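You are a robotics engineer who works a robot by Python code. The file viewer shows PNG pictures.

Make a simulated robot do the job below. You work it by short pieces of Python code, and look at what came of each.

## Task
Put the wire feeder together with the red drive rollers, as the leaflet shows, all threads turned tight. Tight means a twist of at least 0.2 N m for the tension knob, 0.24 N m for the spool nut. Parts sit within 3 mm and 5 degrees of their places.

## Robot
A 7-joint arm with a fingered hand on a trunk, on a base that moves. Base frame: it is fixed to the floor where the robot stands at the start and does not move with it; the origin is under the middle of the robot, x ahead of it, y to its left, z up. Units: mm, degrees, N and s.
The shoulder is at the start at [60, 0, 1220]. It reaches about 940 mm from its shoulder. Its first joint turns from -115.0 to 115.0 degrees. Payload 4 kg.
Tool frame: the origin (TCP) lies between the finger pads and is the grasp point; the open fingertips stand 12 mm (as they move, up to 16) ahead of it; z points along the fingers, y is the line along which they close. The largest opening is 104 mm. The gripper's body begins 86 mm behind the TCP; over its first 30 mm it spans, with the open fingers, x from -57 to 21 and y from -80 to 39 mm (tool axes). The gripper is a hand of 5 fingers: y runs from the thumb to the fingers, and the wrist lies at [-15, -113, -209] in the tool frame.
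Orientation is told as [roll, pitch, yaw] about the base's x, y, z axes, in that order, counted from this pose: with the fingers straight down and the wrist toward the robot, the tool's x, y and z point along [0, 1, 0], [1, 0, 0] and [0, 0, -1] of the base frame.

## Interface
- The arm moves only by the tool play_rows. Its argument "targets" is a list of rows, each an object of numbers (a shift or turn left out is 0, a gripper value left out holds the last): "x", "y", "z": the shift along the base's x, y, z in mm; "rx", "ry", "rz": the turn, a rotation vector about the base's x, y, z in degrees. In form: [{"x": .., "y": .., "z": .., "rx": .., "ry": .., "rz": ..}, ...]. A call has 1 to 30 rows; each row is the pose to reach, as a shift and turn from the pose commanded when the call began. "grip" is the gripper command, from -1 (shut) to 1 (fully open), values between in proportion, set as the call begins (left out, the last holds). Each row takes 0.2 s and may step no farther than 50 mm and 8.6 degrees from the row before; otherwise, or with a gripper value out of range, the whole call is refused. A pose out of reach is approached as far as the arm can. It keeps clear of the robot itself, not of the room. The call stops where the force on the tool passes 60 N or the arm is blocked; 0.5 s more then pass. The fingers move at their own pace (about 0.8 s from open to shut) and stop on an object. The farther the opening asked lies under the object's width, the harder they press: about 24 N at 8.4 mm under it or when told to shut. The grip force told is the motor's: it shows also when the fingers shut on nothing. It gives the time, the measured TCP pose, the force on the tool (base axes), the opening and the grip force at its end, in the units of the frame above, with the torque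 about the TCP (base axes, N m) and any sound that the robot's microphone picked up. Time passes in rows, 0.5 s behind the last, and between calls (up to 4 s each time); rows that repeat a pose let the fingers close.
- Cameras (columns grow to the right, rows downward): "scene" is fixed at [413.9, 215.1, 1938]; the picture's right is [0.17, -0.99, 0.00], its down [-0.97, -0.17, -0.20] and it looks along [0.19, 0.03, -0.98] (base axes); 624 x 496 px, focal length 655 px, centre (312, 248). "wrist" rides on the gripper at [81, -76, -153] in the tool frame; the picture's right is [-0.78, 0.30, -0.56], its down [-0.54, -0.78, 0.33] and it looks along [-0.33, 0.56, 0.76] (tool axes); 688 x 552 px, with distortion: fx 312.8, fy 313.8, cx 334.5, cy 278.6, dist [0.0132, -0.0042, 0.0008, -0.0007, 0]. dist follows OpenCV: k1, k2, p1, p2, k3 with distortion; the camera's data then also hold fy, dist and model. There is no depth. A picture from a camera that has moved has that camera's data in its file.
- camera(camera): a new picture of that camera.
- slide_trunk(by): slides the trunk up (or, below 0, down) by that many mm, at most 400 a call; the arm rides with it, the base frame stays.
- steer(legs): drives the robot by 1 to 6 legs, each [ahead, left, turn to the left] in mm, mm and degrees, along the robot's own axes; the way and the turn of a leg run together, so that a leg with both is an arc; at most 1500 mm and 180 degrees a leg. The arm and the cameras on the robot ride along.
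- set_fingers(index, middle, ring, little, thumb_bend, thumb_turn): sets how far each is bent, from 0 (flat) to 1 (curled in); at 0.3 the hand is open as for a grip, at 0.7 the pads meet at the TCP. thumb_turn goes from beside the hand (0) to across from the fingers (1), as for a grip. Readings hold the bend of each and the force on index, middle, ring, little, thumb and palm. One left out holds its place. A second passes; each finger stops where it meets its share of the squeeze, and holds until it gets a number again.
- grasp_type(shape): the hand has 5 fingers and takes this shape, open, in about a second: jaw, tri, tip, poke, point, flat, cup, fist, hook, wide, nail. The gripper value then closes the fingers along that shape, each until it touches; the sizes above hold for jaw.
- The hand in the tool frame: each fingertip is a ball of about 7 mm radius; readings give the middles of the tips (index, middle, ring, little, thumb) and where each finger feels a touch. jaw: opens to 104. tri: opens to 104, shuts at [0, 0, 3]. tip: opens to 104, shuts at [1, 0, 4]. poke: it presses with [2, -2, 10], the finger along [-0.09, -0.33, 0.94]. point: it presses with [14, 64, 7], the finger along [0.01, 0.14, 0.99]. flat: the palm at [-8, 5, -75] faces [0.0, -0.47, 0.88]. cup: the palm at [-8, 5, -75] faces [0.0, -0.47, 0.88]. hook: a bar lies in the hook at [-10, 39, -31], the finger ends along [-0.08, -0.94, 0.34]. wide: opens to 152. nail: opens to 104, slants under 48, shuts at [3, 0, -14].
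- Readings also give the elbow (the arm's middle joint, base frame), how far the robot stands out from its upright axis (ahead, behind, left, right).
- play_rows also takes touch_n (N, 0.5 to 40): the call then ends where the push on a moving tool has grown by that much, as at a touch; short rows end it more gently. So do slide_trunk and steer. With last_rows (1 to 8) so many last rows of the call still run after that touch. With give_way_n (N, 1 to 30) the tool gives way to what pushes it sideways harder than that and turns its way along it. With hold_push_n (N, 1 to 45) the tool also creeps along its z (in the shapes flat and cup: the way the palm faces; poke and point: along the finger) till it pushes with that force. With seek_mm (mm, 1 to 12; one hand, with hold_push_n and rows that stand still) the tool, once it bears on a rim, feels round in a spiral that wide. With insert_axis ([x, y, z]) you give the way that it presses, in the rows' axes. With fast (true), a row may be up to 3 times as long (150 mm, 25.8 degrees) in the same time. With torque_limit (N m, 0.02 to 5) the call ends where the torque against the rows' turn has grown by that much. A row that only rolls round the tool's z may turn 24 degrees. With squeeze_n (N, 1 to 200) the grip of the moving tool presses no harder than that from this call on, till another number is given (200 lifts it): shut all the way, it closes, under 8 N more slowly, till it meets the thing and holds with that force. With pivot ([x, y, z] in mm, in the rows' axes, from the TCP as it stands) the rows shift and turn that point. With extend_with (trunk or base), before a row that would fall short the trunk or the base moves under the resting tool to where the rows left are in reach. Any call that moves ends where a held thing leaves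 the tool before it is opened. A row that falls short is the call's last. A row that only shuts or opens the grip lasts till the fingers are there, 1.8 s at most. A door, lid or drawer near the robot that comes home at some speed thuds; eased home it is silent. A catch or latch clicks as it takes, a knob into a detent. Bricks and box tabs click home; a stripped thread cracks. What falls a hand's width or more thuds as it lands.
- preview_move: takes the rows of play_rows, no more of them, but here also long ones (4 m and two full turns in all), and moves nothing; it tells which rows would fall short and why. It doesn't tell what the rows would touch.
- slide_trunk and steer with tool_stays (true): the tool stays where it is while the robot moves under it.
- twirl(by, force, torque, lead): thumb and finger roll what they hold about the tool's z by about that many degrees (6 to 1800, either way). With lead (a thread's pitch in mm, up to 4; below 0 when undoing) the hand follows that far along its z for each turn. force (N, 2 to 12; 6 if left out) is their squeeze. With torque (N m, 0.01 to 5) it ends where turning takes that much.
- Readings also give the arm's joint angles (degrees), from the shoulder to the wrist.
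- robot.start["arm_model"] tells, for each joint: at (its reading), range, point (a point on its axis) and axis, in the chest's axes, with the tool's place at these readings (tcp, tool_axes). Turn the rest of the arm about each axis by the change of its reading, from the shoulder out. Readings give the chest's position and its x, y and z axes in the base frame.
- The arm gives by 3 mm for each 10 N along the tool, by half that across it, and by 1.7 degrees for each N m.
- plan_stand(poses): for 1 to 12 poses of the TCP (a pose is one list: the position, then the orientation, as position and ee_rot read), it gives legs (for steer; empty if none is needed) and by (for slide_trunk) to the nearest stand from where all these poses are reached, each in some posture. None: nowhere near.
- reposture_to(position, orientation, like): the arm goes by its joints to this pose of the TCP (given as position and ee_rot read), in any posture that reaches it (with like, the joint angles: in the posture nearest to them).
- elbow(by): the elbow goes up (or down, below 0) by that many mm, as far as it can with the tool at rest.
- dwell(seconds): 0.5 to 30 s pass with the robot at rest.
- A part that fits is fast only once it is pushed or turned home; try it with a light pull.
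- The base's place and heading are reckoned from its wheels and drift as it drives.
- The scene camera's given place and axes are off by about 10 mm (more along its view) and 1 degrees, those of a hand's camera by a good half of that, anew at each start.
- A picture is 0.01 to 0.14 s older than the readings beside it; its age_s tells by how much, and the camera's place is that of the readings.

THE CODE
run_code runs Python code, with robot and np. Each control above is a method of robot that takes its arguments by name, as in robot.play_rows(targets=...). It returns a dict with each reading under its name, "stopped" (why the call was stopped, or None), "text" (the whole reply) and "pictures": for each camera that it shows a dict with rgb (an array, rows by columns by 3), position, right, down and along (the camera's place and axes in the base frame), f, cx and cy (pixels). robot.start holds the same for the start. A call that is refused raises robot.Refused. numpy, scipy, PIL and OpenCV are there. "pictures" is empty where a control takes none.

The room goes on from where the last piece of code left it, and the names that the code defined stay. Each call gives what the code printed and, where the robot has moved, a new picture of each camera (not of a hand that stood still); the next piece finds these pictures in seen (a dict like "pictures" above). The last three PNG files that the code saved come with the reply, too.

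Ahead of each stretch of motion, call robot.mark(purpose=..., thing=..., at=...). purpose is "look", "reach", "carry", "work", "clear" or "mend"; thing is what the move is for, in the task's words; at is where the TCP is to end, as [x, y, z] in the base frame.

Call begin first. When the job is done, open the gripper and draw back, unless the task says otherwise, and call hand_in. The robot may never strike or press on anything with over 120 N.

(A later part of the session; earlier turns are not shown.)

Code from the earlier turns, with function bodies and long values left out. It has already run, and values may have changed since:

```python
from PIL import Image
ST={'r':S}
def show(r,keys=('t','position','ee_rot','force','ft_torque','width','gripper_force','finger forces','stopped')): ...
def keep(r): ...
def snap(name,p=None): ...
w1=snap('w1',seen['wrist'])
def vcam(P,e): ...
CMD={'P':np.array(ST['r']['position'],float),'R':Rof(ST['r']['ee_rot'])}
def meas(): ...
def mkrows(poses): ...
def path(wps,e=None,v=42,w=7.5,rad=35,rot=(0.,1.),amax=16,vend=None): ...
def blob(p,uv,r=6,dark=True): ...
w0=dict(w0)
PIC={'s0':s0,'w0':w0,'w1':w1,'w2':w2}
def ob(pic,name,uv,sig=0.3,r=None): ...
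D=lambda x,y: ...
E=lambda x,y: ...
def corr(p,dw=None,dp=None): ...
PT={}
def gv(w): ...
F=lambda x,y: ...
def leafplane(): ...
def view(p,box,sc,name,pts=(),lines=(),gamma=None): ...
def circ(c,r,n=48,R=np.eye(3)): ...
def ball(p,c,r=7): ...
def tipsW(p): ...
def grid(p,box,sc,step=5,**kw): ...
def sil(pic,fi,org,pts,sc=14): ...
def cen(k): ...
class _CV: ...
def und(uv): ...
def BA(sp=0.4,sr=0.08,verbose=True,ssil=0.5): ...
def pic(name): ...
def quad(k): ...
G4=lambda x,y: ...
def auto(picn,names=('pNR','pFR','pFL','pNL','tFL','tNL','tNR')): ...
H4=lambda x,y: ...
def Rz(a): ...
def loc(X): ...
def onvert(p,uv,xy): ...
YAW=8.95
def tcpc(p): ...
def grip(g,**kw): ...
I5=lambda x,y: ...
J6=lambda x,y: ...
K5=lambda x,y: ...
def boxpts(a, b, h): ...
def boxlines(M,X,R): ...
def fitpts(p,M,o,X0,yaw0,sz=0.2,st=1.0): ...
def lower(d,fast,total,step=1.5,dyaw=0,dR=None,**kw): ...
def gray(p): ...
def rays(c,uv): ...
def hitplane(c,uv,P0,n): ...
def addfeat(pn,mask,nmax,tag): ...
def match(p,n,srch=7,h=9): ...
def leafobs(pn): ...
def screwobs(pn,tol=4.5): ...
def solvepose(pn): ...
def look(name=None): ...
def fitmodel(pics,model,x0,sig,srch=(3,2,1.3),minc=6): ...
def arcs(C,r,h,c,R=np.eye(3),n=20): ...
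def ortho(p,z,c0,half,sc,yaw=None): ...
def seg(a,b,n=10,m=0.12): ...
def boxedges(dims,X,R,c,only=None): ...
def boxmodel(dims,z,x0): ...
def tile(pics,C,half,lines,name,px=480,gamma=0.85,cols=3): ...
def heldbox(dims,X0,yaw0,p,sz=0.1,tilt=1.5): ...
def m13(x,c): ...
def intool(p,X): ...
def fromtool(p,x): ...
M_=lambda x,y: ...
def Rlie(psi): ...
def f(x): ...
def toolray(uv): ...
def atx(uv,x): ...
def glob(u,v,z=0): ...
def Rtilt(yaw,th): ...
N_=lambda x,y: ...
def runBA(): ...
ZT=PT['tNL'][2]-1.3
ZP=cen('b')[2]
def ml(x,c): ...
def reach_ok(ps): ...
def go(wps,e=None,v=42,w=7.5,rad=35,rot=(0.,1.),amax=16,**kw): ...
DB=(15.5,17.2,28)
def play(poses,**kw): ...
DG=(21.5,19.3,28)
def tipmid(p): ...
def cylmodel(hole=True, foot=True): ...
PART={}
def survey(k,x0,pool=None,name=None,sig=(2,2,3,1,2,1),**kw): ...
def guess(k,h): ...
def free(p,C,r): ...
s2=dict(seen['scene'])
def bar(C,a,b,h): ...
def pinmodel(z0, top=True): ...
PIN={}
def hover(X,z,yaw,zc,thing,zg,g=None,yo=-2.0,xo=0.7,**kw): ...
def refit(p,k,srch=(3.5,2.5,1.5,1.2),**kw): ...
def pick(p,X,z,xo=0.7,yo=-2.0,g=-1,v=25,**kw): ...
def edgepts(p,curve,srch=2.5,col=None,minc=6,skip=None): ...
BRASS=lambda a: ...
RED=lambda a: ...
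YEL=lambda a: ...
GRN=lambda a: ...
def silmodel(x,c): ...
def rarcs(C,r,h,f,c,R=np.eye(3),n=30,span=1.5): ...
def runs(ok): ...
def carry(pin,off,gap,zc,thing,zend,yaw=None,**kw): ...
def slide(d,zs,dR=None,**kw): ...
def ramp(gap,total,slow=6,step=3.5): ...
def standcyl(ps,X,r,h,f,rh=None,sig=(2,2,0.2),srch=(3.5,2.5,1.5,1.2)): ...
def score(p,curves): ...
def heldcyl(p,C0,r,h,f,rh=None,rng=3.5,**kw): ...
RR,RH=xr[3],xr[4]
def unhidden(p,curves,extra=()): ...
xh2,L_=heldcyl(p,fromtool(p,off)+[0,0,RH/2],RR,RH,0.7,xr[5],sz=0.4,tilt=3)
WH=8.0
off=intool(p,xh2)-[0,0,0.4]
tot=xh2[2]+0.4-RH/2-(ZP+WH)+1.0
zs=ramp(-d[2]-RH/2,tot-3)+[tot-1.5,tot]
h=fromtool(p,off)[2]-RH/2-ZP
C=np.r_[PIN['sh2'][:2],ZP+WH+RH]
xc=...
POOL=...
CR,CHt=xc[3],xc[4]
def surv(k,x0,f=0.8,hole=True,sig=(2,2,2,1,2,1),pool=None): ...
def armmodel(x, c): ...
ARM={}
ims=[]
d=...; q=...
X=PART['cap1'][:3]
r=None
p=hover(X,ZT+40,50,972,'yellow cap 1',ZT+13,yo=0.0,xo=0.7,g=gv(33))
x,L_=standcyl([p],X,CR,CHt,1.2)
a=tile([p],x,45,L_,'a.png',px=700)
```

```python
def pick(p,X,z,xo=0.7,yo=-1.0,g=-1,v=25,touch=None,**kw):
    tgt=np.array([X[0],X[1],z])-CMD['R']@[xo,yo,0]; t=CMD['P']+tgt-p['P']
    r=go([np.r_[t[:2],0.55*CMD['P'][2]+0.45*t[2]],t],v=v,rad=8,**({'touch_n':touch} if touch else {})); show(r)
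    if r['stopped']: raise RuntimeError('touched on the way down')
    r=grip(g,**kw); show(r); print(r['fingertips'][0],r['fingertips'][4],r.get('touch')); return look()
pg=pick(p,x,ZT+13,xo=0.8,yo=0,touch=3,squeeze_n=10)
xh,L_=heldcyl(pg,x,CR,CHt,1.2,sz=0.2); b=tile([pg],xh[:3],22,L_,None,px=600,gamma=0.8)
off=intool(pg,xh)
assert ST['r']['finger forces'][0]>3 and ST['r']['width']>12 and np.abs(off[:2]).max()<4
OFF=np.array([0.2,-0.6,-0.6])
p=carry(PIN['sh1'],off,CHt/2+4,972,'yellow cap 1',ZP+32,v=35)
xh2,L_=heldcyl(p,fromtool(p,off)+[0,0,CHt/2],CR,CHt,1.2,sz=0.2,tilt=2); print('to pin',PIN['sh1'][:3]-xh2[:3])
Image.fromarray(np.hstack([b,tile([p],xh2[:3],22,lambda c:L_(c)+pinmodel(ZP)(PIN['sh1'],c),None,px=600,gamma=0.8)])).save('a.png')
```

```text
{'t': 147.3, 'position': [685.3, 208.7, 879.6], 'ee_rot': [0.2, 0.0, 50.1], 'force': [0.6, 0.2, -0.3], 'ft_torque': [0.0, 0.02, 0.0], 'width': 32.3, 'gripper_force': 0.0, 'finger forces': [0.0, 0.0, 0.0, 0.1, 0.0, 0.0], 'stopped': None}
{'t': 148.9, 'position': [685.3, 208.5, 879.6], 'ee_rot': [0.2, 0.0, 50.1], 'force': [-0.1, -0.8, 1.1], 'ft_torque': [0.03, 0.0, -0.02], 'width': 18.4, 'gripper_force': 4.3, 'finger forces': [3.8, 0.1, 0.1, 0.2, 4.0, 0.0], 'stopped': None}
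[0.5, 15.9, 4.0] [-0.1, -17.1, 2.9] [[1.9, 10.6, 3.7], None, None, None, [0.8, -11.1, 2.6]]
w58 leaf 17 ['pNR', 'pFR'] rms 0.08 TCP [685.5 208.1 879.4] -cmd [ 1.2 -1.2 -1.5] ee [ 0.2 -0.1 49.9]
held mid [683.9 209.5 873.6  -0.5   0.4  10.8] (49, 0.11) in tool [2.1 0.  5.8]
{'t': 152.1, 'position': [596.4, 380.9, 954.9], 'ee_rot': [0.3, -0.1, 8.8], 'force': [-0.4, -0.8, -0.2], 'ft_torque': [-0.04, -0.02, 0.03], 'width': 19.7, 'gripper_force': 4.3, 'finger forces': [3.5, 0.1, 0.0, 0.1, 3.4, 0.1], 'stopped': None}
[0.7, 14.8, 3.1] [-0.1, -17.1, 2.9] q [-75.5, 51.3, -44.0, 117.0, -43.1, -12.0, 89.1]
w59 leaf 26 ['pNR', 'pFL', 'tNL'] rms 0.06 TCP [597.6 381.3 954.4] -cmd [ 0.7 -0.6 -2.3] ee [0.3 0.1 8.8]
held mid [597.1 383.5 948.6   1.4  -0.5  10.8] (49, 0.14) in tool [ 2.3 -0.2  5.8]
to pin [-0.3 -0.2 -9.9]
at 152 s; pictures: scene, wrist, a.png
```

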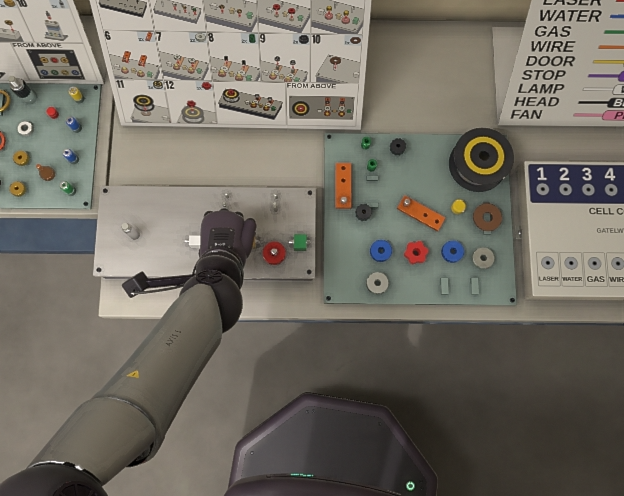

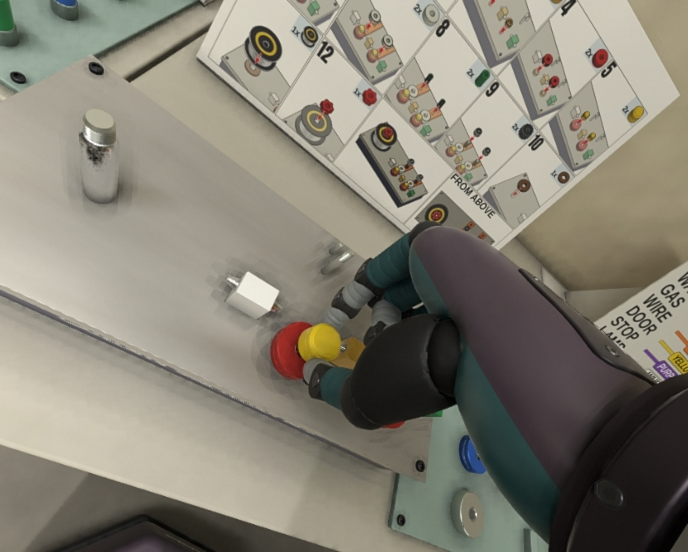

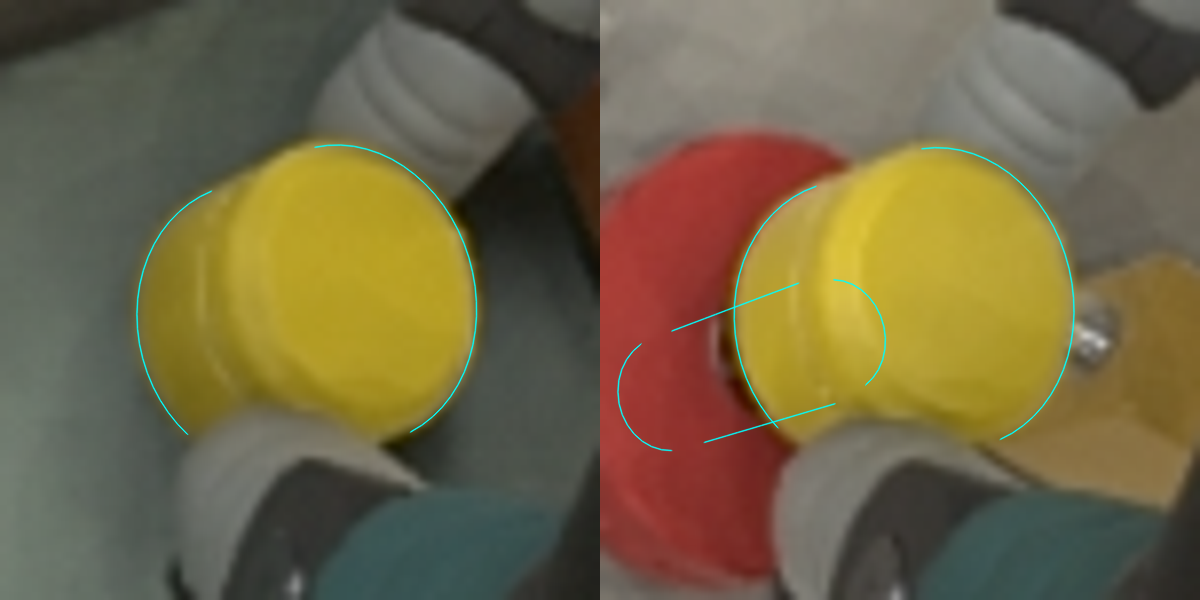

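```python
off=intool(p,xh2); d=PIN['sh1'][:3]-xh2[:3]; tot=xh2[2]-CHt/2-(ZP+19.5)+1.5
zs=[0.8,1.6]+list(np.arange(2.9,tot+0.6,1.3))
r=slide(d,zs,touch_n=3); show(r); print(r.get('sound'))
p=look(); h=fromtool(p,off)[2]-CHt/2-ZP; print('foot over plate',h)
x3,L_=heldcyl(p,fromtool(p,off)+[0,0,CHt/2],CR,CHt,1.2,sz=0.2,tilt=2)
C=np.r_[PIN['sh1'][:2],ZP+19.5+CHt]
tile([p],C-[0,0,6],26,lambda c:rarcs(C,CR,CHt,1.2,c),'a.png',px=600,gamma=0.8)
```

```text
{'t': 154.9, 'position': [595.7, 380.9, 944.3], 'ee_rot': [0.3, -0.1, 8.8], 'force': [0.3, 0.3, 2.7], 'ft_torque': [-0.01, -0.04, 0.02], 'width': 19.5, 'gripper_force': 8.6, 'finger forces': [5.0, 0.0, 0.0, 0.0, 4.7, 0.1], 'stopped': None}
None
w60 leaf 25 ['pNR', 'pFL', 'tNL'] rms 0.08 TCP [596.6 380.8 942.9] -cmd [-0.1 -0.8 -0.5] ee [ 0.3 -0.   8.8]
foot over plate 20.247521412674473
held mid [597.4 383.3 937.2   0.8  -0.1  10.9] (50, 0.13) in tool [2.3 1.1 5.7]
at 155 s; pictures: scene, wrist, a.png
```

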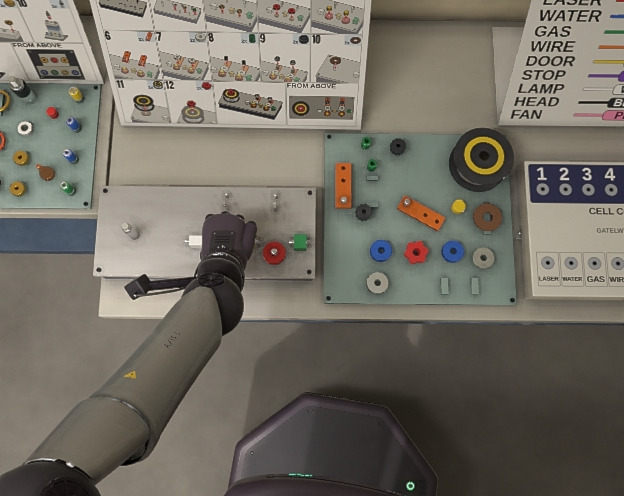

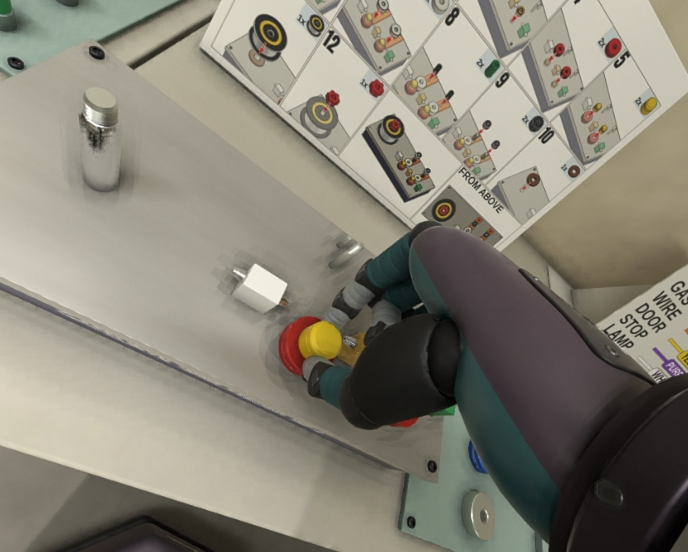

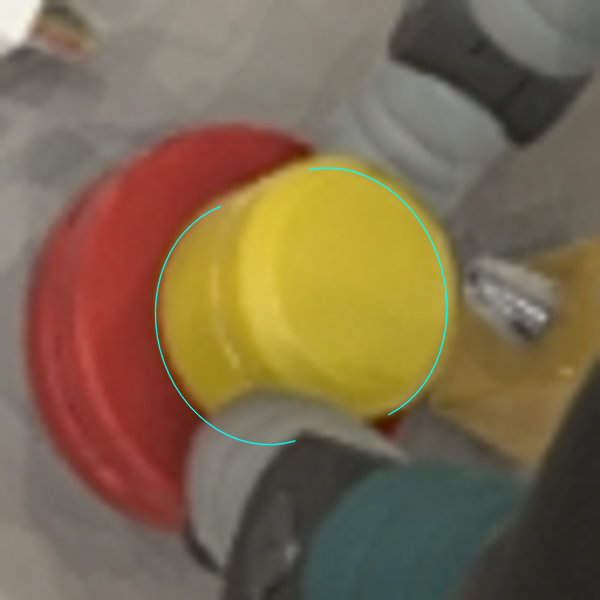

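```python
robot.mark(purpose='work',thing='yellow cap 1',at=[597,381,941])
P0=CMD['P'].copy()
r=play([(P0-[0,0,z],CMD['R']) for z in (0.3,1.5,3,4.5,6,7.5)],grip=-1,squeeze_n=18); print(r['text'])
p=look()
def seatedz(p,xy,z0,r,h,f,rng=3):
    c=corr(p); best=None
    sel=[(k,g) for k,ok in enumerate(unhidden(p,rarcs(np.r_[xy[:2],z0],r,h,f,c))) for g in runs(ok)]
    m=lambda x,c:[rarcs(x,r,h,f,c)[k][g] for k,g in sel]
    zs=np.arange(z0-rng,z0+rng,0.4); z=zs[np.argmax([score(p,m(np.r_[xy[:2],z],c)) for z in zs])]
    x,q=fitmodel([p],m,np.r_[xy[:2],z],[0.02,0.02,2],srch=(1.6,1.2)); return x[2]-ZP,q
print('cap top',seatedz(PIC['w60'],PIN['sh1'],ZP+35,CR,CHt,1.2),seatedz(p,PIN['sh1'],ZP+35,CR,CHt,1.2))
print('roller top',fitmodel([PIC[k] for k in('w54','w56','w57')],lambda x,c:rarcs(x,RR,RH,.7,c),np.r_[PIN['sh1'][:2],ZP+19],[1,1,1])[0]-[*PIN['sh1'][:2],ZP])
tile([p],C-[0,0,6],26,lambda c:rarcs(C,CR,CHt,1.2,c),'a.png',px=600,gamma=0.8)
```

```text
t: 156.6
position: [596.3, 381.4, 941.0]
ee_rot: [0.5, -0.3, 8.8]
force: [-0.3, -2.7, 13.8]
ft_torque: [0.03, -0.07, -0.01]
width: 18.1
gripper_force: 17.9
shape: tip
bend: [0.66, 1.0, 1.0, 1.0, 0.63, 1.0]
finger forces: [21.0, 0.0, 0.0, 0.1, 17.6, 0.0]
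fingertips: [[1.4, 12.5, 2.8], [-8.2, -2.8, -59.4], [-24.6, -5.0, -65.0], [-37.3, -5.7, -70.0], [-1.4, -15.0, 1.9]]
touch: [[2.3, 11.2, 5.0], -, -, -, [0.6, -11.6, 2.0]]
joint angles: [-76.5, 55.0, -44.9, 116.5, -39.9, -14.3, 88.8]
elbow: [276.0, 399.0, 1420.2]
joints allow a turn about the tool's z of: [180.0, -360.0]
trunk travel left (down, up): [-800.0, 190.0]
robot x, y, heading: [146.4, 119.9, 0.2]
stands out: [497.0, 276.0, 355.0, 276.0]
chest position: [145.0, 121.2, 1221.0]
chest axes: [[1.0, 0.0006, 0.0], [-0.0006, 1.0, -0.0011], [0.0, 0.0011, 1.0]]
w61 leaf 25 ['pNR', 'pFL', 'tNL'] rms 0.07 TCP [596.9 380.6 940.7] -cmd [ 0.3 -1.   4.8] ee [ 0.5 -0.3  8.8]
cap top (np.float64(35.857254306289974), (50, 0.3)) (np.float64(35.73979417033297), (52, 0.24))
roller top [ 0.3  0.3 19.8]
at 157 s; pictures: scene, wrist, a.png
```

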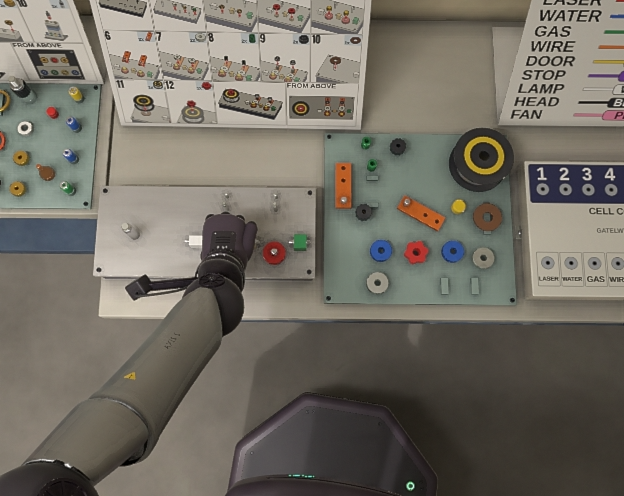

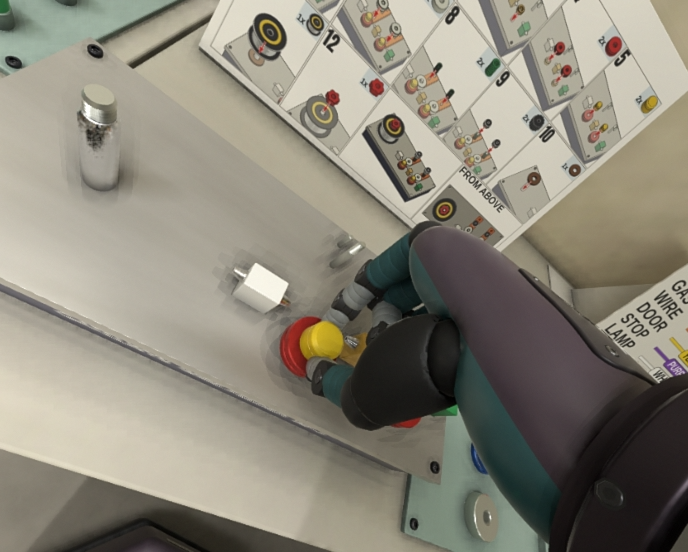

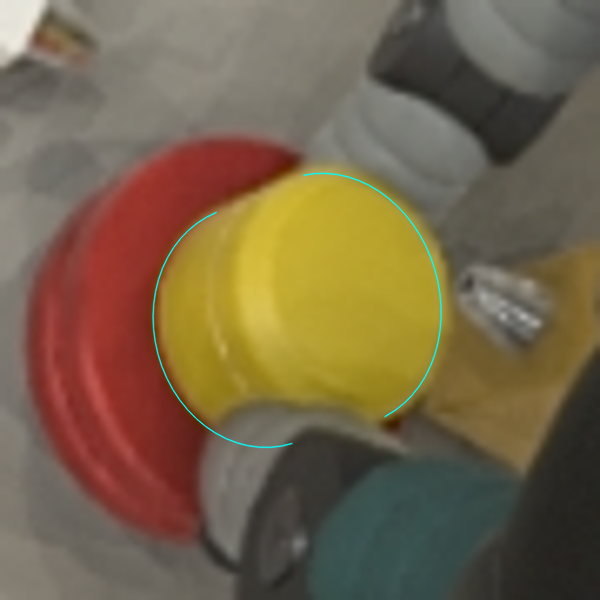

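```python
P0=CMD['P'].copy()
r=play([(P0+[0,0,z],CMD['R']) for z in (4,7.5,10.5,10.5,10.5)]); show(r); print(r.get('mean force'),r['fingertips'][0],r['fingertips'][4])
p=look(); print('cap top',seatedz(p,PIN['sh1'],ZP+37,CR,CHt,1.2,rng=4))
tile([p],C-[0,0,6],26,lambda c:rarcs(C,CR,CHt,1.2,c),'a.png',px=500,gamma=0.8)
```

```text
{'t': 157.7, 'position': [596.3, 381.7, 943.7], 'ee_rot': [0.2, 0.0, 8.8], 'force': [0.7, -2.7, -0.5], 'ft_torque': [-0.01, 0.0, 0.01], 'width': 17.4, 'gripper_force': 17.7, 'finger forces': [15.8, 0.1, 0.0, 0.1, 15.5, 0.0], 'stopped': None}
[0.42, -2.58, -1.02] [0.5, 13.4, 3.2] [-0.4, -14.8, 1.9]
w62 leaf 25 ['pNR', 'pFL', 'tNL'] rms 0.13 TCP [596.8 380.3 944.1] -cmd [ 0.2 -1.4 -2.4] ee [0.2 0.1 8.8]
cap top (np.float64(37.63336799438696), (49, 0.21))
at 158 s; pictures: scene, wrist, a.png
```

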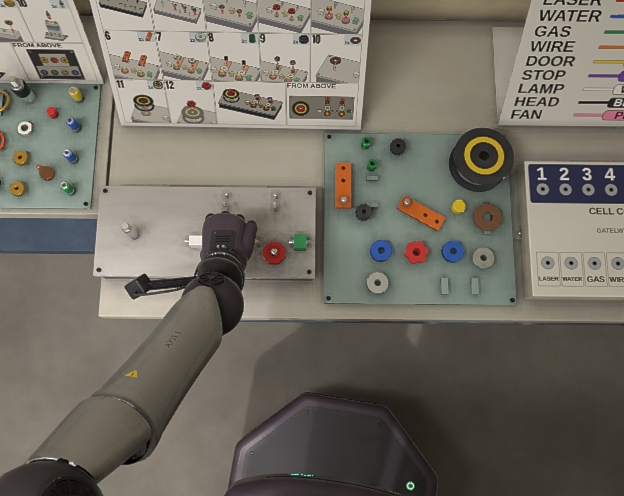

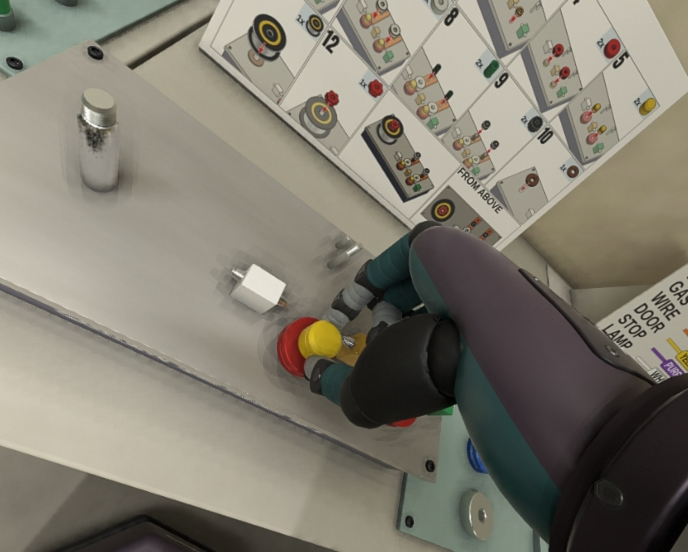

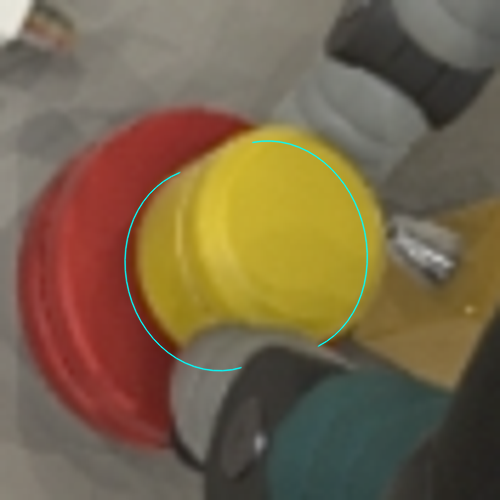

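```python
P0=CMD['P'].copy()
r=play([(P0+[0,-0.8*min(1,z/4),-z],CMD['R']) for z in (2,5,8,11,14,17,18)],grip=-1,squeeze_n=200); print(r['text'])
p=look(); print('cap top',seatedz(p,PIN['sh1'],ZP+35,CR,CHt,1.2,rng=4))
```

```text
t: 159.4
position: [597.8, 381.5, 940.2]
ee_rot: [0.7, -0.7, 8.7]
force: [-1.9, -3.3, 33.3]
ft_torque: [0.07, -0.03, -0.01]
width: 16.3
gripper_force: 24.2
shape: tip
bend: [0.66, 1.0, 1.0, 1.0, 0.62, 1.0]
finger forces: [37.6, 0.0, 0.1, 0.1, 33.5, 0.1]
fingertips: [[0.8, 12.3, 3.5], [-8.2, -2.8, -59.4], [-24.6, -5.0, -65.0], [-37.3, -5.7, -70.0], [-0.4, -14.8, 1.9]]
touch: [[4.1, 11.0, 7.0], -, -, -, [1.3, -12.2, 4.5]]
joint angles: [-76.3, 55.4, -45.0, 116.5, -38.9, -15.0, 88.1]
elbow: [274.5, 402.5, 1418.4]
joints allow a turn about the tool's z of: [180.0, -360.0]
trunk travel left (down, up): [-800.0, 190.0]
robot x, y, heading: [146.3, 119.9, 0.2]
stands out: [497.0, 276.0, 355.0, 276.0]
chest position: [143.1, 120.4, 1221.2]
chest axes: [[1.0, 0.0006, 0.0013], [-0.0006, 1.0, -0.0003], [-0.0013, 0.0003, 1.0]]
w63 leaf 25 ['pNR', 'pFL', 'tNL'] rms 0.11 TCP [597.8 379.6 940.7] -cmd [ 1.1 -1.2 12.3] ee [ 0.7 -0.6  8.7]
cap top (np.float64(35.865278308975235), (50, 0.24))
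at 159 s; pictures: scene, wrist
```

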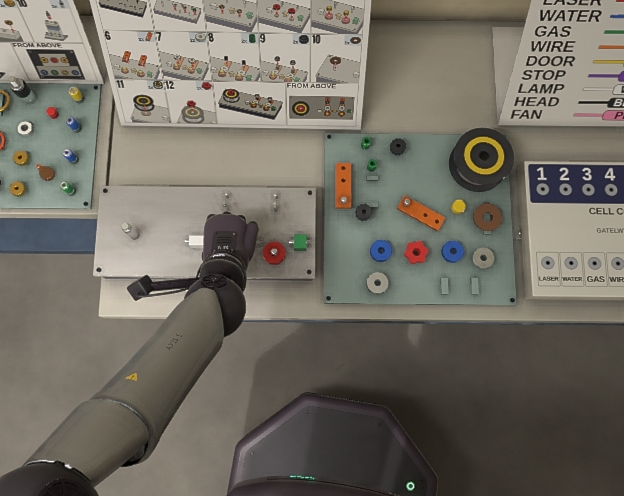

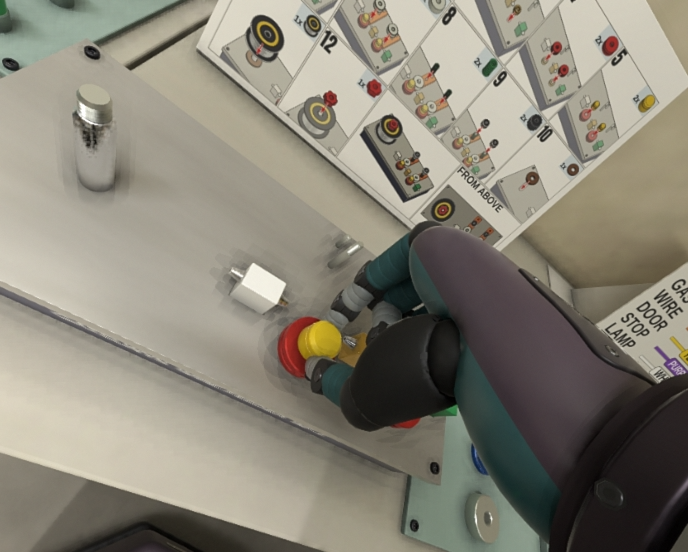

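```python
P0=CMD['P'].copy()
r=play([(P0+[0,0,z],CMD['R']) for z in (7,13,17,17,17)],grip=-1,squeeze_n=14); show(r); print(r.get('mean force'),r['fingertips'][0],r['fingertips'][4],r['touch'])
p=look(); print('cap top',seatedz(p,PIN['sh1'],ZP+37,CR,CHt,1.2,rng=4))
tile([PIC['w63'],p],C-[0,0,9],20,lambda c:[],'a.png',px=700,gamma=0.8)
```

```text
{'t': 161.0, 'position': [597.4, 381.8, 944.5], 'ee_rot': [0.3, -0.1, 8.9], 'force': [-0.3, -0.3, 0.8], 'ft_torque': [0.0, -0.01, -0.01], 'width': 15.7, 'gripper_force': 6.1, 'finger forces': [6.3, 0.0, 0.0, 0.0, 5.6, 0.0], 'stopped': None}
[0.46, -1.62, -0.26] [1.0, 13.5, 3.5] [-1.4, -16.7, 3.6] [[2.0, 10.1, 3.3], None, None, None, [0.2, -10.7, 2.6]]
w64 leaf 25 ['pNR', 'pFL', 'tNL'] rms 0.05 TCP [597.3 380.7 944. ] -cmd [ 0.6 -0.1 -1.5] ee [0.3 0.1 8.9]
cap top (np.float64(37.09605281628603), (46, 0.2))
at 161 s; pictures: scene, wrist, a.png
```

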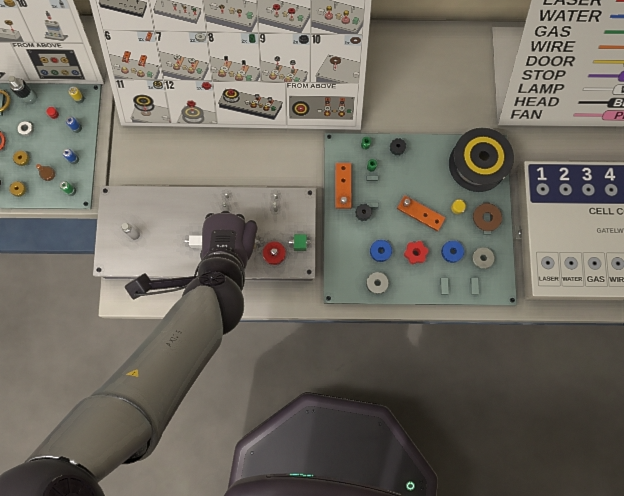

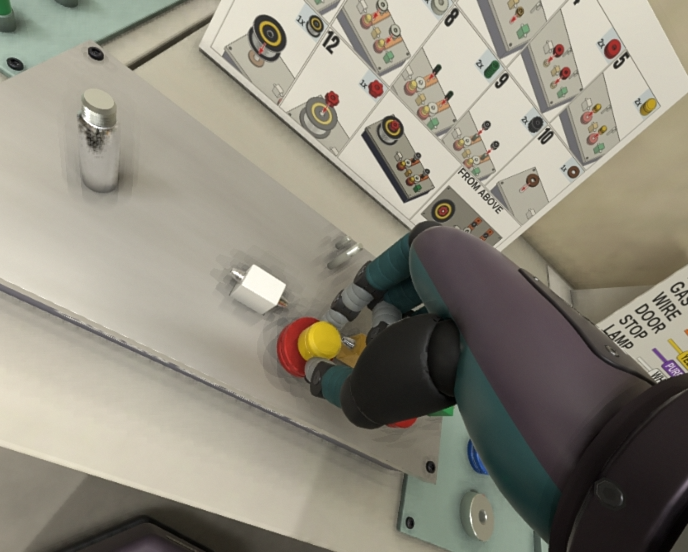

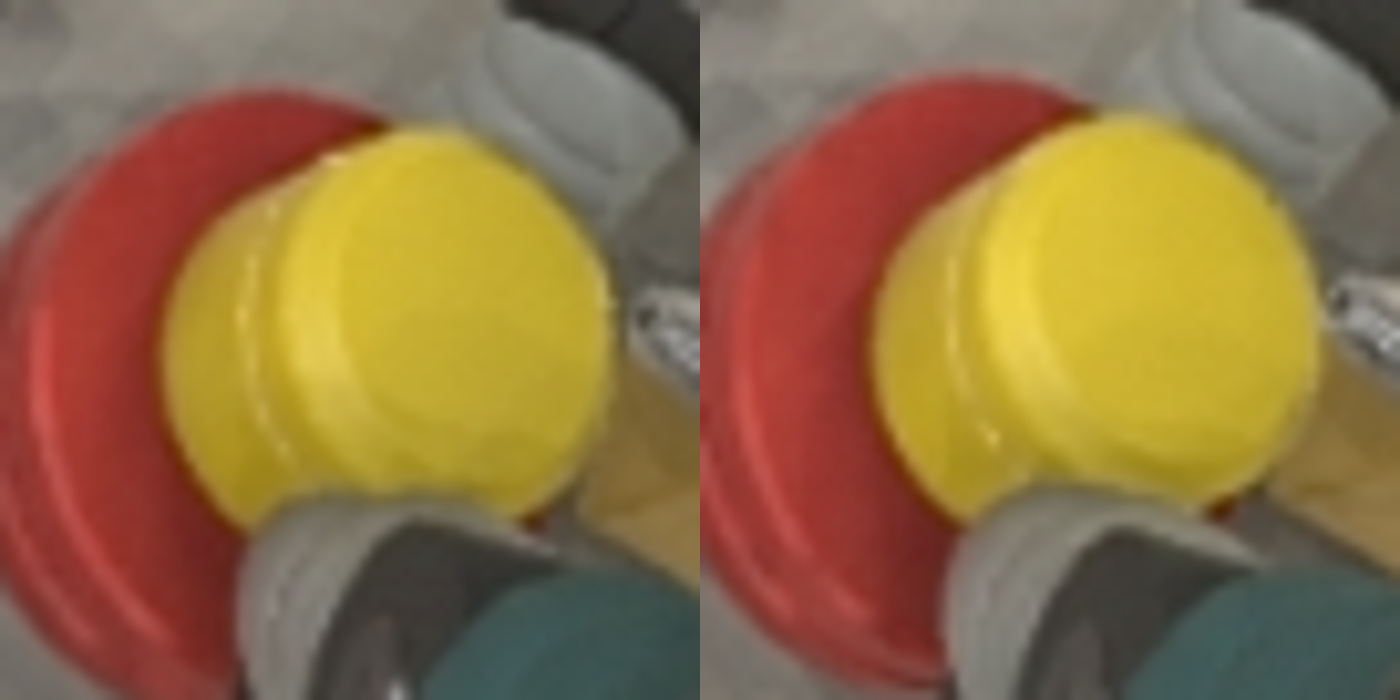

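```python
P0=CMD['P'].copy(); R_=CMD['R']
d=np.r_[PIN['sh1'][:2]-p['P'][:2],0]-R_@[0.3,0,0]
r=play([(P0-[0,0,1.5],R_),(P0-[0,0,1.5],R_),(P0+[0,0,2],R_),(P0+d+[0,0,10],R_),(P0+d+[0,0,15],R_)],grip=gv(32),squeeze_n=200); show(r)
p=look(); print('cap top',seatedz(p,PIN['sh1'],ZP+36,CR,CHt,1.2))
P0=CMD['P'].copy()
r=play([(P0-[0,0,z],R_) for z in (0,0,0.5,2,5,8,11,14,17,19)],grip=-1); print(r['text'])
p=look(); print('cap top',seatedz(p,PIN['sh1'],ZP+36,CR,CHt,1.2))
tile([p],C-[0,0,6],24,lambda c:rarcs(np.r_[PIN['sh1'][:2],ZP+35.8],CR,CHt,1.2,c),'a.png',px=600,gamma=0.8)
```

```text
{'t': 162.6, 'position': [596.7, 383.1, 958.4], 'ee_rot': [0.3, -0.1, 8.9], 'force': [0.5, 0.3, -0.3], 'ft_torque': [-0.01, 0.0, -0.04], 'width': 33.2, 'gripper_force': 0.1, 'finger forces': [0.1, 0.0, 0.0, 0.1, 0.0, 0.0], 'stopped': None}
w65 leaf 27 ['pNR', 'pFL', 'tNL'] rms 0.07 TCP [596.2 382.8 959.3] -cmd [-0.1 -0.4 -1.1] ee [0.3 0.1 8.9]
cap top (np.float64(36.08830521290463), (60, 0.26))
t: 166.3
position: [596.3, 384.9, 958.3]
ee_rot: [0.9, -0.4, 8.8]
force: [-4.9, 1.5, 41.7]
ft_torque: [-0.04, 0.33, -0.01]
width: 0.2
gripper_force: 24.0
shape: tip
bend: [0.7, 0.97, 0.99, 1.0, 0.7, 1.0]
finger forces: [0.0, 0.0, 0.0, 0.1, 43.0, 0.0]
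fingertips: [[2.0, 2.6, 3.8], [-8.7, -2.9, -53.1], [-25.8, -5.1, -61.0], [-36.9, -7.1, -66.7], [-2.6, -5.9, 3.1]]
touch: [-, -, -, -, [0.2, -6.7, 9.7]]
joint angles: [-75.1, 51.2, -43.5, 116.4, -43.0, -11.8, 89.2]
elbow: [274.9, 384.4, 1440.7]
joints allow a turn about the tool's z of: [180.0, -360.0]
trunk travel left (down, up): [-800.0, 190.0]
robot x, y, heading: [146.3, 120.0, 0.2]
stands out: [497.0, 276.0, 340.0, 276.0]
chest position: [143.2, 120.5, 1221.0]
chest axes: [[1.0, 0.0008, 0.0022], [-0.0008, 1.0, -0.0006], [-0.0022, 0.0006, 1.0]]
heard: snap
w66 leaf 27 ['pNR', 'pFL', 'tNL'] rms 0.06 TCP [596.7 384.9 957.6] -cmd [ 0.5  1.7 16.2] ee [ 0.9 -0.2  8.8]
cap top (np.float64(34.68990235014712), (35, 0.1))
at 166 s; pictures: scene, wrist, a.png
```

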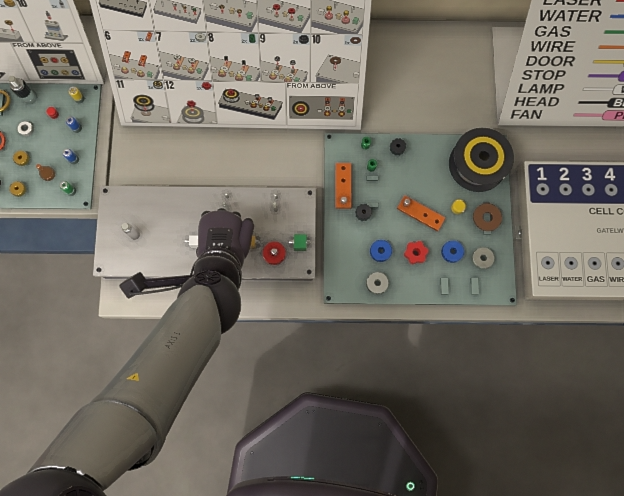

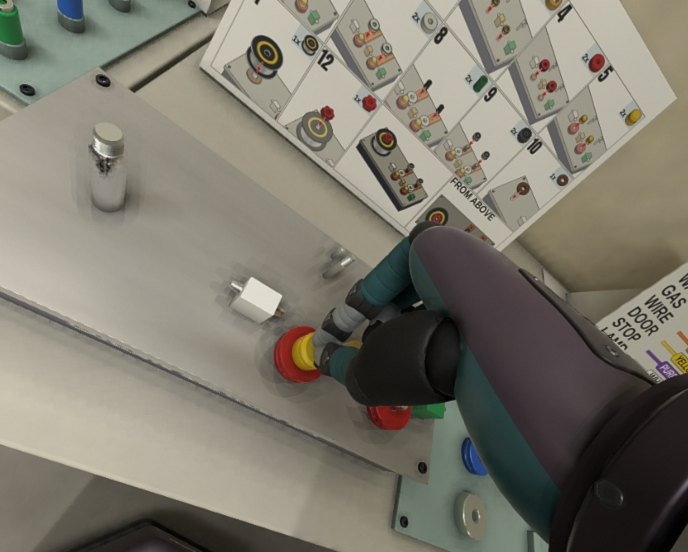

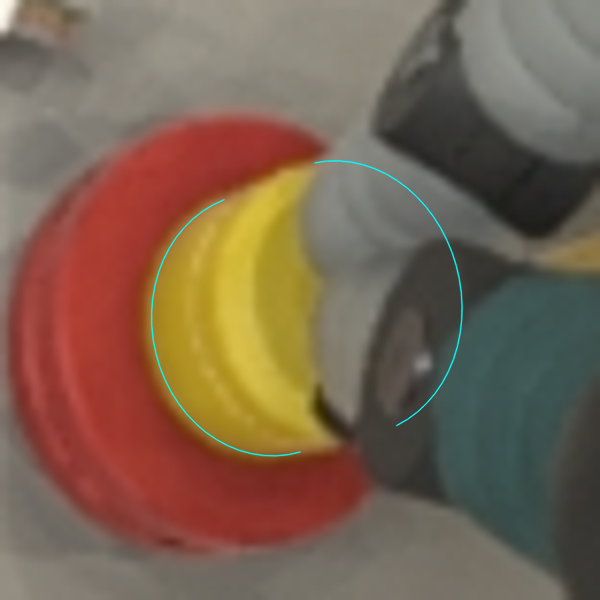

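```python
def show(r,keys=('t','position','ee_rot','force','width','gripper_force','finger forces','stopped')):
    print({k:r.get(k) for k in keys},*[l for l in r['text'].split('\n') if l.startswith(('heard','out of','mean force'))])
a=view(p,(285,310,365,390),8,None,lines=[ball(p,fromtool(p,t)) for t in p['tips'][[0,4]]],gamma=0.8)
P0=CMD['P'].copy(); R_=CMD['R']
r=play([(P0+[0,0,z],R_) for z in (8,16,20)]); show(r)
P0=CMD['P'].copy()
r=play([(P0+[0.5,-1.0,-z],R_) for z in (0,0,4,11,17.5)],grip=gv(33)); show(r)
p=look(); print('cap top',seatedz(p,PIN['sh1'],ZP+35,CR,CHt,1.2))
r=grip(-1,squeeze_n=10); show(r)
P0=CMD['P'].copy()
r=play([(P0+[0,0,z],R_) for z in (1.5,3,3,3)]); show(r)
p2=look(); print('cap top',seatedz(p2,PIN['sh1'],ZP+36,CR,CHt,1.2))
Image.fromarray(np.hstack([a,tile([p],C-[0,0,6],24,lambda c:rarcs(np.r_[PIN['sh1'][:2],ZP+35.8],CR,CHt,1.2,c),None,px=640,gamma=0.8)])).save('a.png')
```

```text
{'t': 167.5, 'position': [596.8, 382.3, 960.5], 'ee_rot': [0.3, 0.0, 8.9], 'force': [-0.4, 0.1, -1.6], 'width': 0.2, 'gripper_force': 24.2, 'finger forces': [0.1, 0.0, 0.0, 0.1, 0.0, 0.0], 'stopped': None}
{'t': 169.0, 'position': [597.0, 381.3, 942.1], 'ee_rot': [0.3, 0.0, 8.8], 'force': [0.2, 0.4, 0.9], 'width': 31.5, 'gripper_force': 0.1, 'finger forces': [0.1, 0.0, 0.0, 0.0, 0.0, 0.0], 'stopped': None}
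w67 leaf 25 ['pNR', 'pFL', 'tNL'] rms 0.15 TCP [597.  381.  942.6] -cmd [ 0.2 -1.2 -1.3] ee [0.3 0.  8.8]
cap top (np.float64(34.91816322403463), (60, 0.13))
{'t': 170.7, 'position': [597.4, 381.5, 941.9], 'ee_rot': [0.3, 0.0, 8.8], 'force': [-1.3, -0.6, -0.3], 'width': 16.8, 'gripper_force': 10.1, 'finger forces': [8.6, 0.1, 0.0, 0.0, 9.7, 0.0], 'stopped': None} mean force: [-0.45, -0.5, 0.09]
{'t': 171.6, 'position': [597.2, 381.6, 943.2], 'ee_rot': [0.3, 0.1, 8.8], 'force': [-1.5, -3.0, -3.4], 'width': 16.4, 'gripper_force': 10.1, 'finger forces': [8.4, 0.0, 0.0, 0.0, 8.1, 0.0], 'stopped': None} mean force: [-0.54, -2.39, -3.11]
w68 leaf 25 ['pNR', 'pFL', 'tNL'] rms 0.09 TCP [596.5 381.1 942.8] -cmd [-0.3 -1.  -4.1] ee [0.2 0.1 8.8]
cap top (np.float64(34.97549111860428), (49, 0.2))
at 172 s; pictures: scene, wrist, a.png
```

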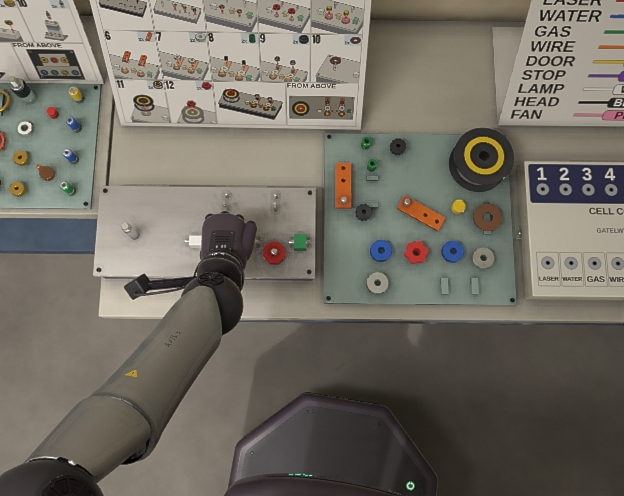

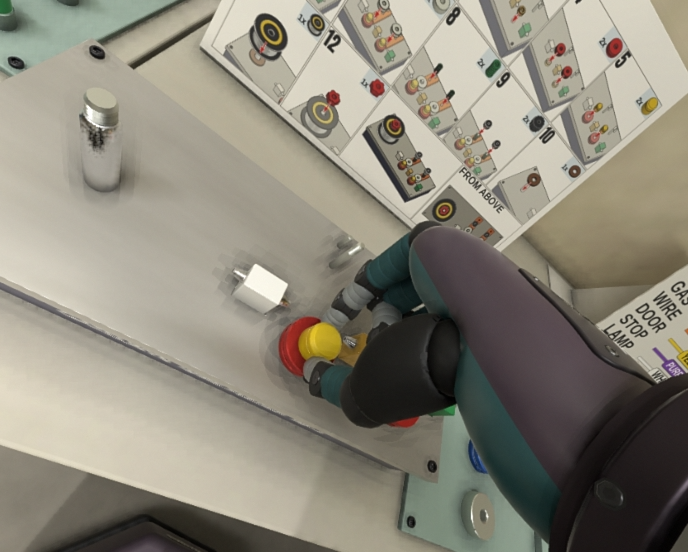

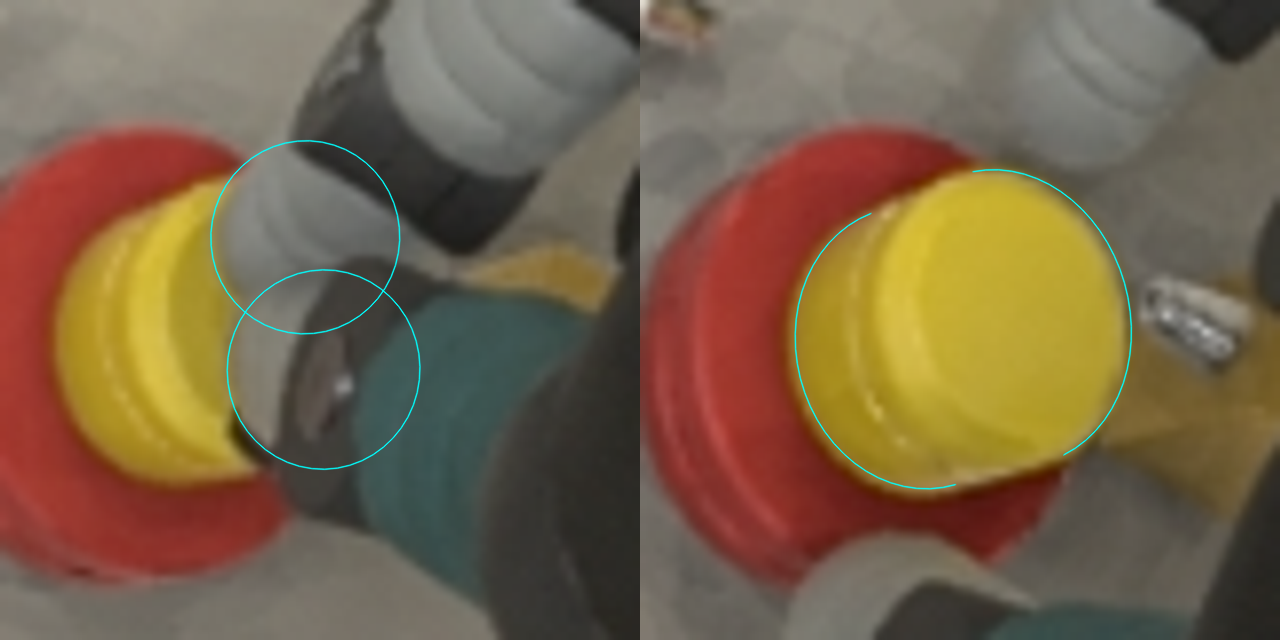

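```python
def presspose(C,ztop): return np.array([C[0],C[1],ztop+14.0])-CMD['R']@[0.2,-5.0,0]
def topz(p,k,dims):
    C=cen(k); E_=[('FL','FR'),('FR','NR'),('NR','NL'),('NL','FL')]
    f=lambda x,c:boxedges(dims,np.array([C[0]+x[1],C[1]+x[2],x[0]-28]),Rz(YAW),c,E_)
    return fitmodel(p,f,[ZP+21,0,0],[2,.1,.1],srch=(2,1.5,1.2))[0][0]-ZP
DW=(15.5,23.3,28)
print('tops',topz([PIC[k] for k in('w17','w43','w54','w56','w59','w65','w22')],'w',DW),topz([PIC[k] for k in('w31','w35','w43','w54','w57')],'b',DB),topz([PIC[k] for k in('w47','w48','w57','w36')],'g',DG))
robot.mark(purpose='clear',thing='yellow cap 1',at=[597,381,965])
P0=CMD['P'].copy(); R_=CMD['R']
r=play([(P0+[0,0,z],R_) for z in (-2.5,-2.5,2,10,17)],grip=gv(33),squeeze_n=200); show(r)
OFF=np.array([0,-0.7,-1.2])
t=presspose(cen('w'),ZP+21)-OFF
robot.mark(purpose='work',thing='white inlet guide',at=t.tolist())
ps=path([np.r_[t[:2],CMD['P'][2]],t+[0,0,3]],v=22,rad=12)+[(t-[0,0,z],R_) for z in (0,3.5,7,10.5,14,17)]
r=play(ps,grip=-1); show(r); print(r['touch'])
p=look()
```

```text
tops 21.727110622644545 21.90775664173202 22.04972219648721
{'t': 173.1, 'position': [597.4, 381.7, 962.6], 'ee_rot': [0.3, 0.0, 8.9], 'force': [-0.8, 0.5, -0.1], 'width': 31.4, 'gripper_force': 0.0, 'finger forces': [0.0, 0.1, 0.1, 0.1, 0.0, 0.0], 'stopped': None}
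{'t': 175.9, 'position': [614.0, 431.7, 937.0], 'ee_rot': [0.6, -0.2, 8.9], 'force': [-3.0, -0.5, 26.8], 'width': 0.0, 'gripper_force': 18.5, 'finger forces': [16.5, 0.0, 0.0, 0.0, 22.8, 0.0], 'stopped': None}
[[6.9, -9.9, 0.3], None, None, None, [-3.8, 5.4, 1.6]]
w69 leaf 28 ['pNR', 'pFL'] rms 0.05 TCP [613.9 430.5 936.2] -cmd [0.3 0.7 7.7] ee [ 0.6 -0.1  8.8]
at 176 s; pictures: scene, wrist
```

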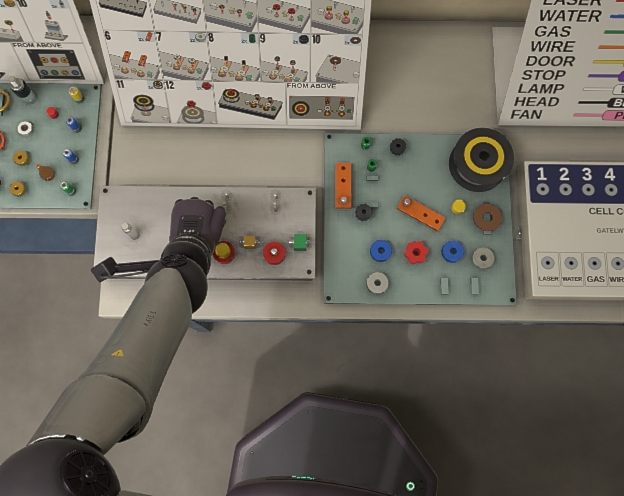

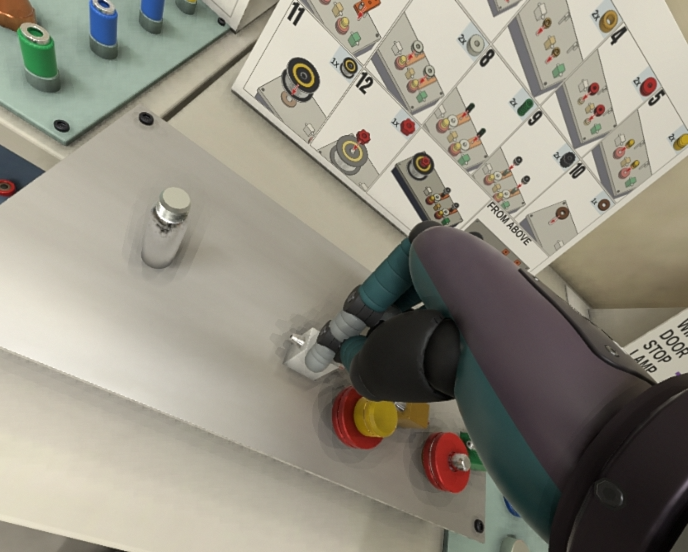

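```python
print(r['text'])
view(p,(270,290,380,400),8,'a.png',lines=[ball(p,fromtool(p,t)) for t in p['tips'][[0,4]]]+boxlines(boxpts(*DW),cen('w')+[0,0,21.7-28],Rz(YAW))[:1],gamma=0.9)
print([loc(fromtool(p,t))-loc(cen('w')) for t in p['tips'][[0,4]]])
```

```text
t: 175.9
position: [614.0, 431.7, 937.0]
ee_rot: [0.6, -0.2, 8.9]
force: [-3.0, -0.5, 26.8]
ft_torque: [0.02, -0.01, 0.14]
width: 0.0
gripper_force: 18.5
shape: tip
bend: [0.76, 1.0, 1.0, 1.0, 0.76, 1.0]
finger forces: [16.5, 0.0, 0.0, 0.0, 22.8, 0.0]
fingertips: [[5.6, -12.9, -2.8], [-8.4, -0.3, -58.1], [-25.2, -4.5, -64.3], [-36.4, -5.8, -69.5], [-6.1, 7.8, -3.8]]
touch: [[6.9, -9.9, 0.3], -, -, -, [-3.8, 5.4, 1.6]]
joint angles: [-71.8, 54.4, -36.7, 107.4, -40.9, -5.0, 88.8]
elbow: [293.6, 389.7, 1425.0]
joints allow a turn about the tool's z of: [160.0, -360.0]
trunk travel left (down, up): [-800.0, 190.0]
robot x, y, heading: [146.3, 120.0, 0.2]
stands out: [514.0, 276.0, 348.0, 276.0]
chest position: [143.6, 121.0, 1220.3]
chest axes: [[1.0, 0.0005, 0.0007], [-0.0005, 1.0, -0.0013], [-0.0007, 0.0013, 1.0]]
[array([-7.4,  6.7, 29.7]), array([13.2, -5.1, 30.6])]
at 176 s; pictures: a.png
```

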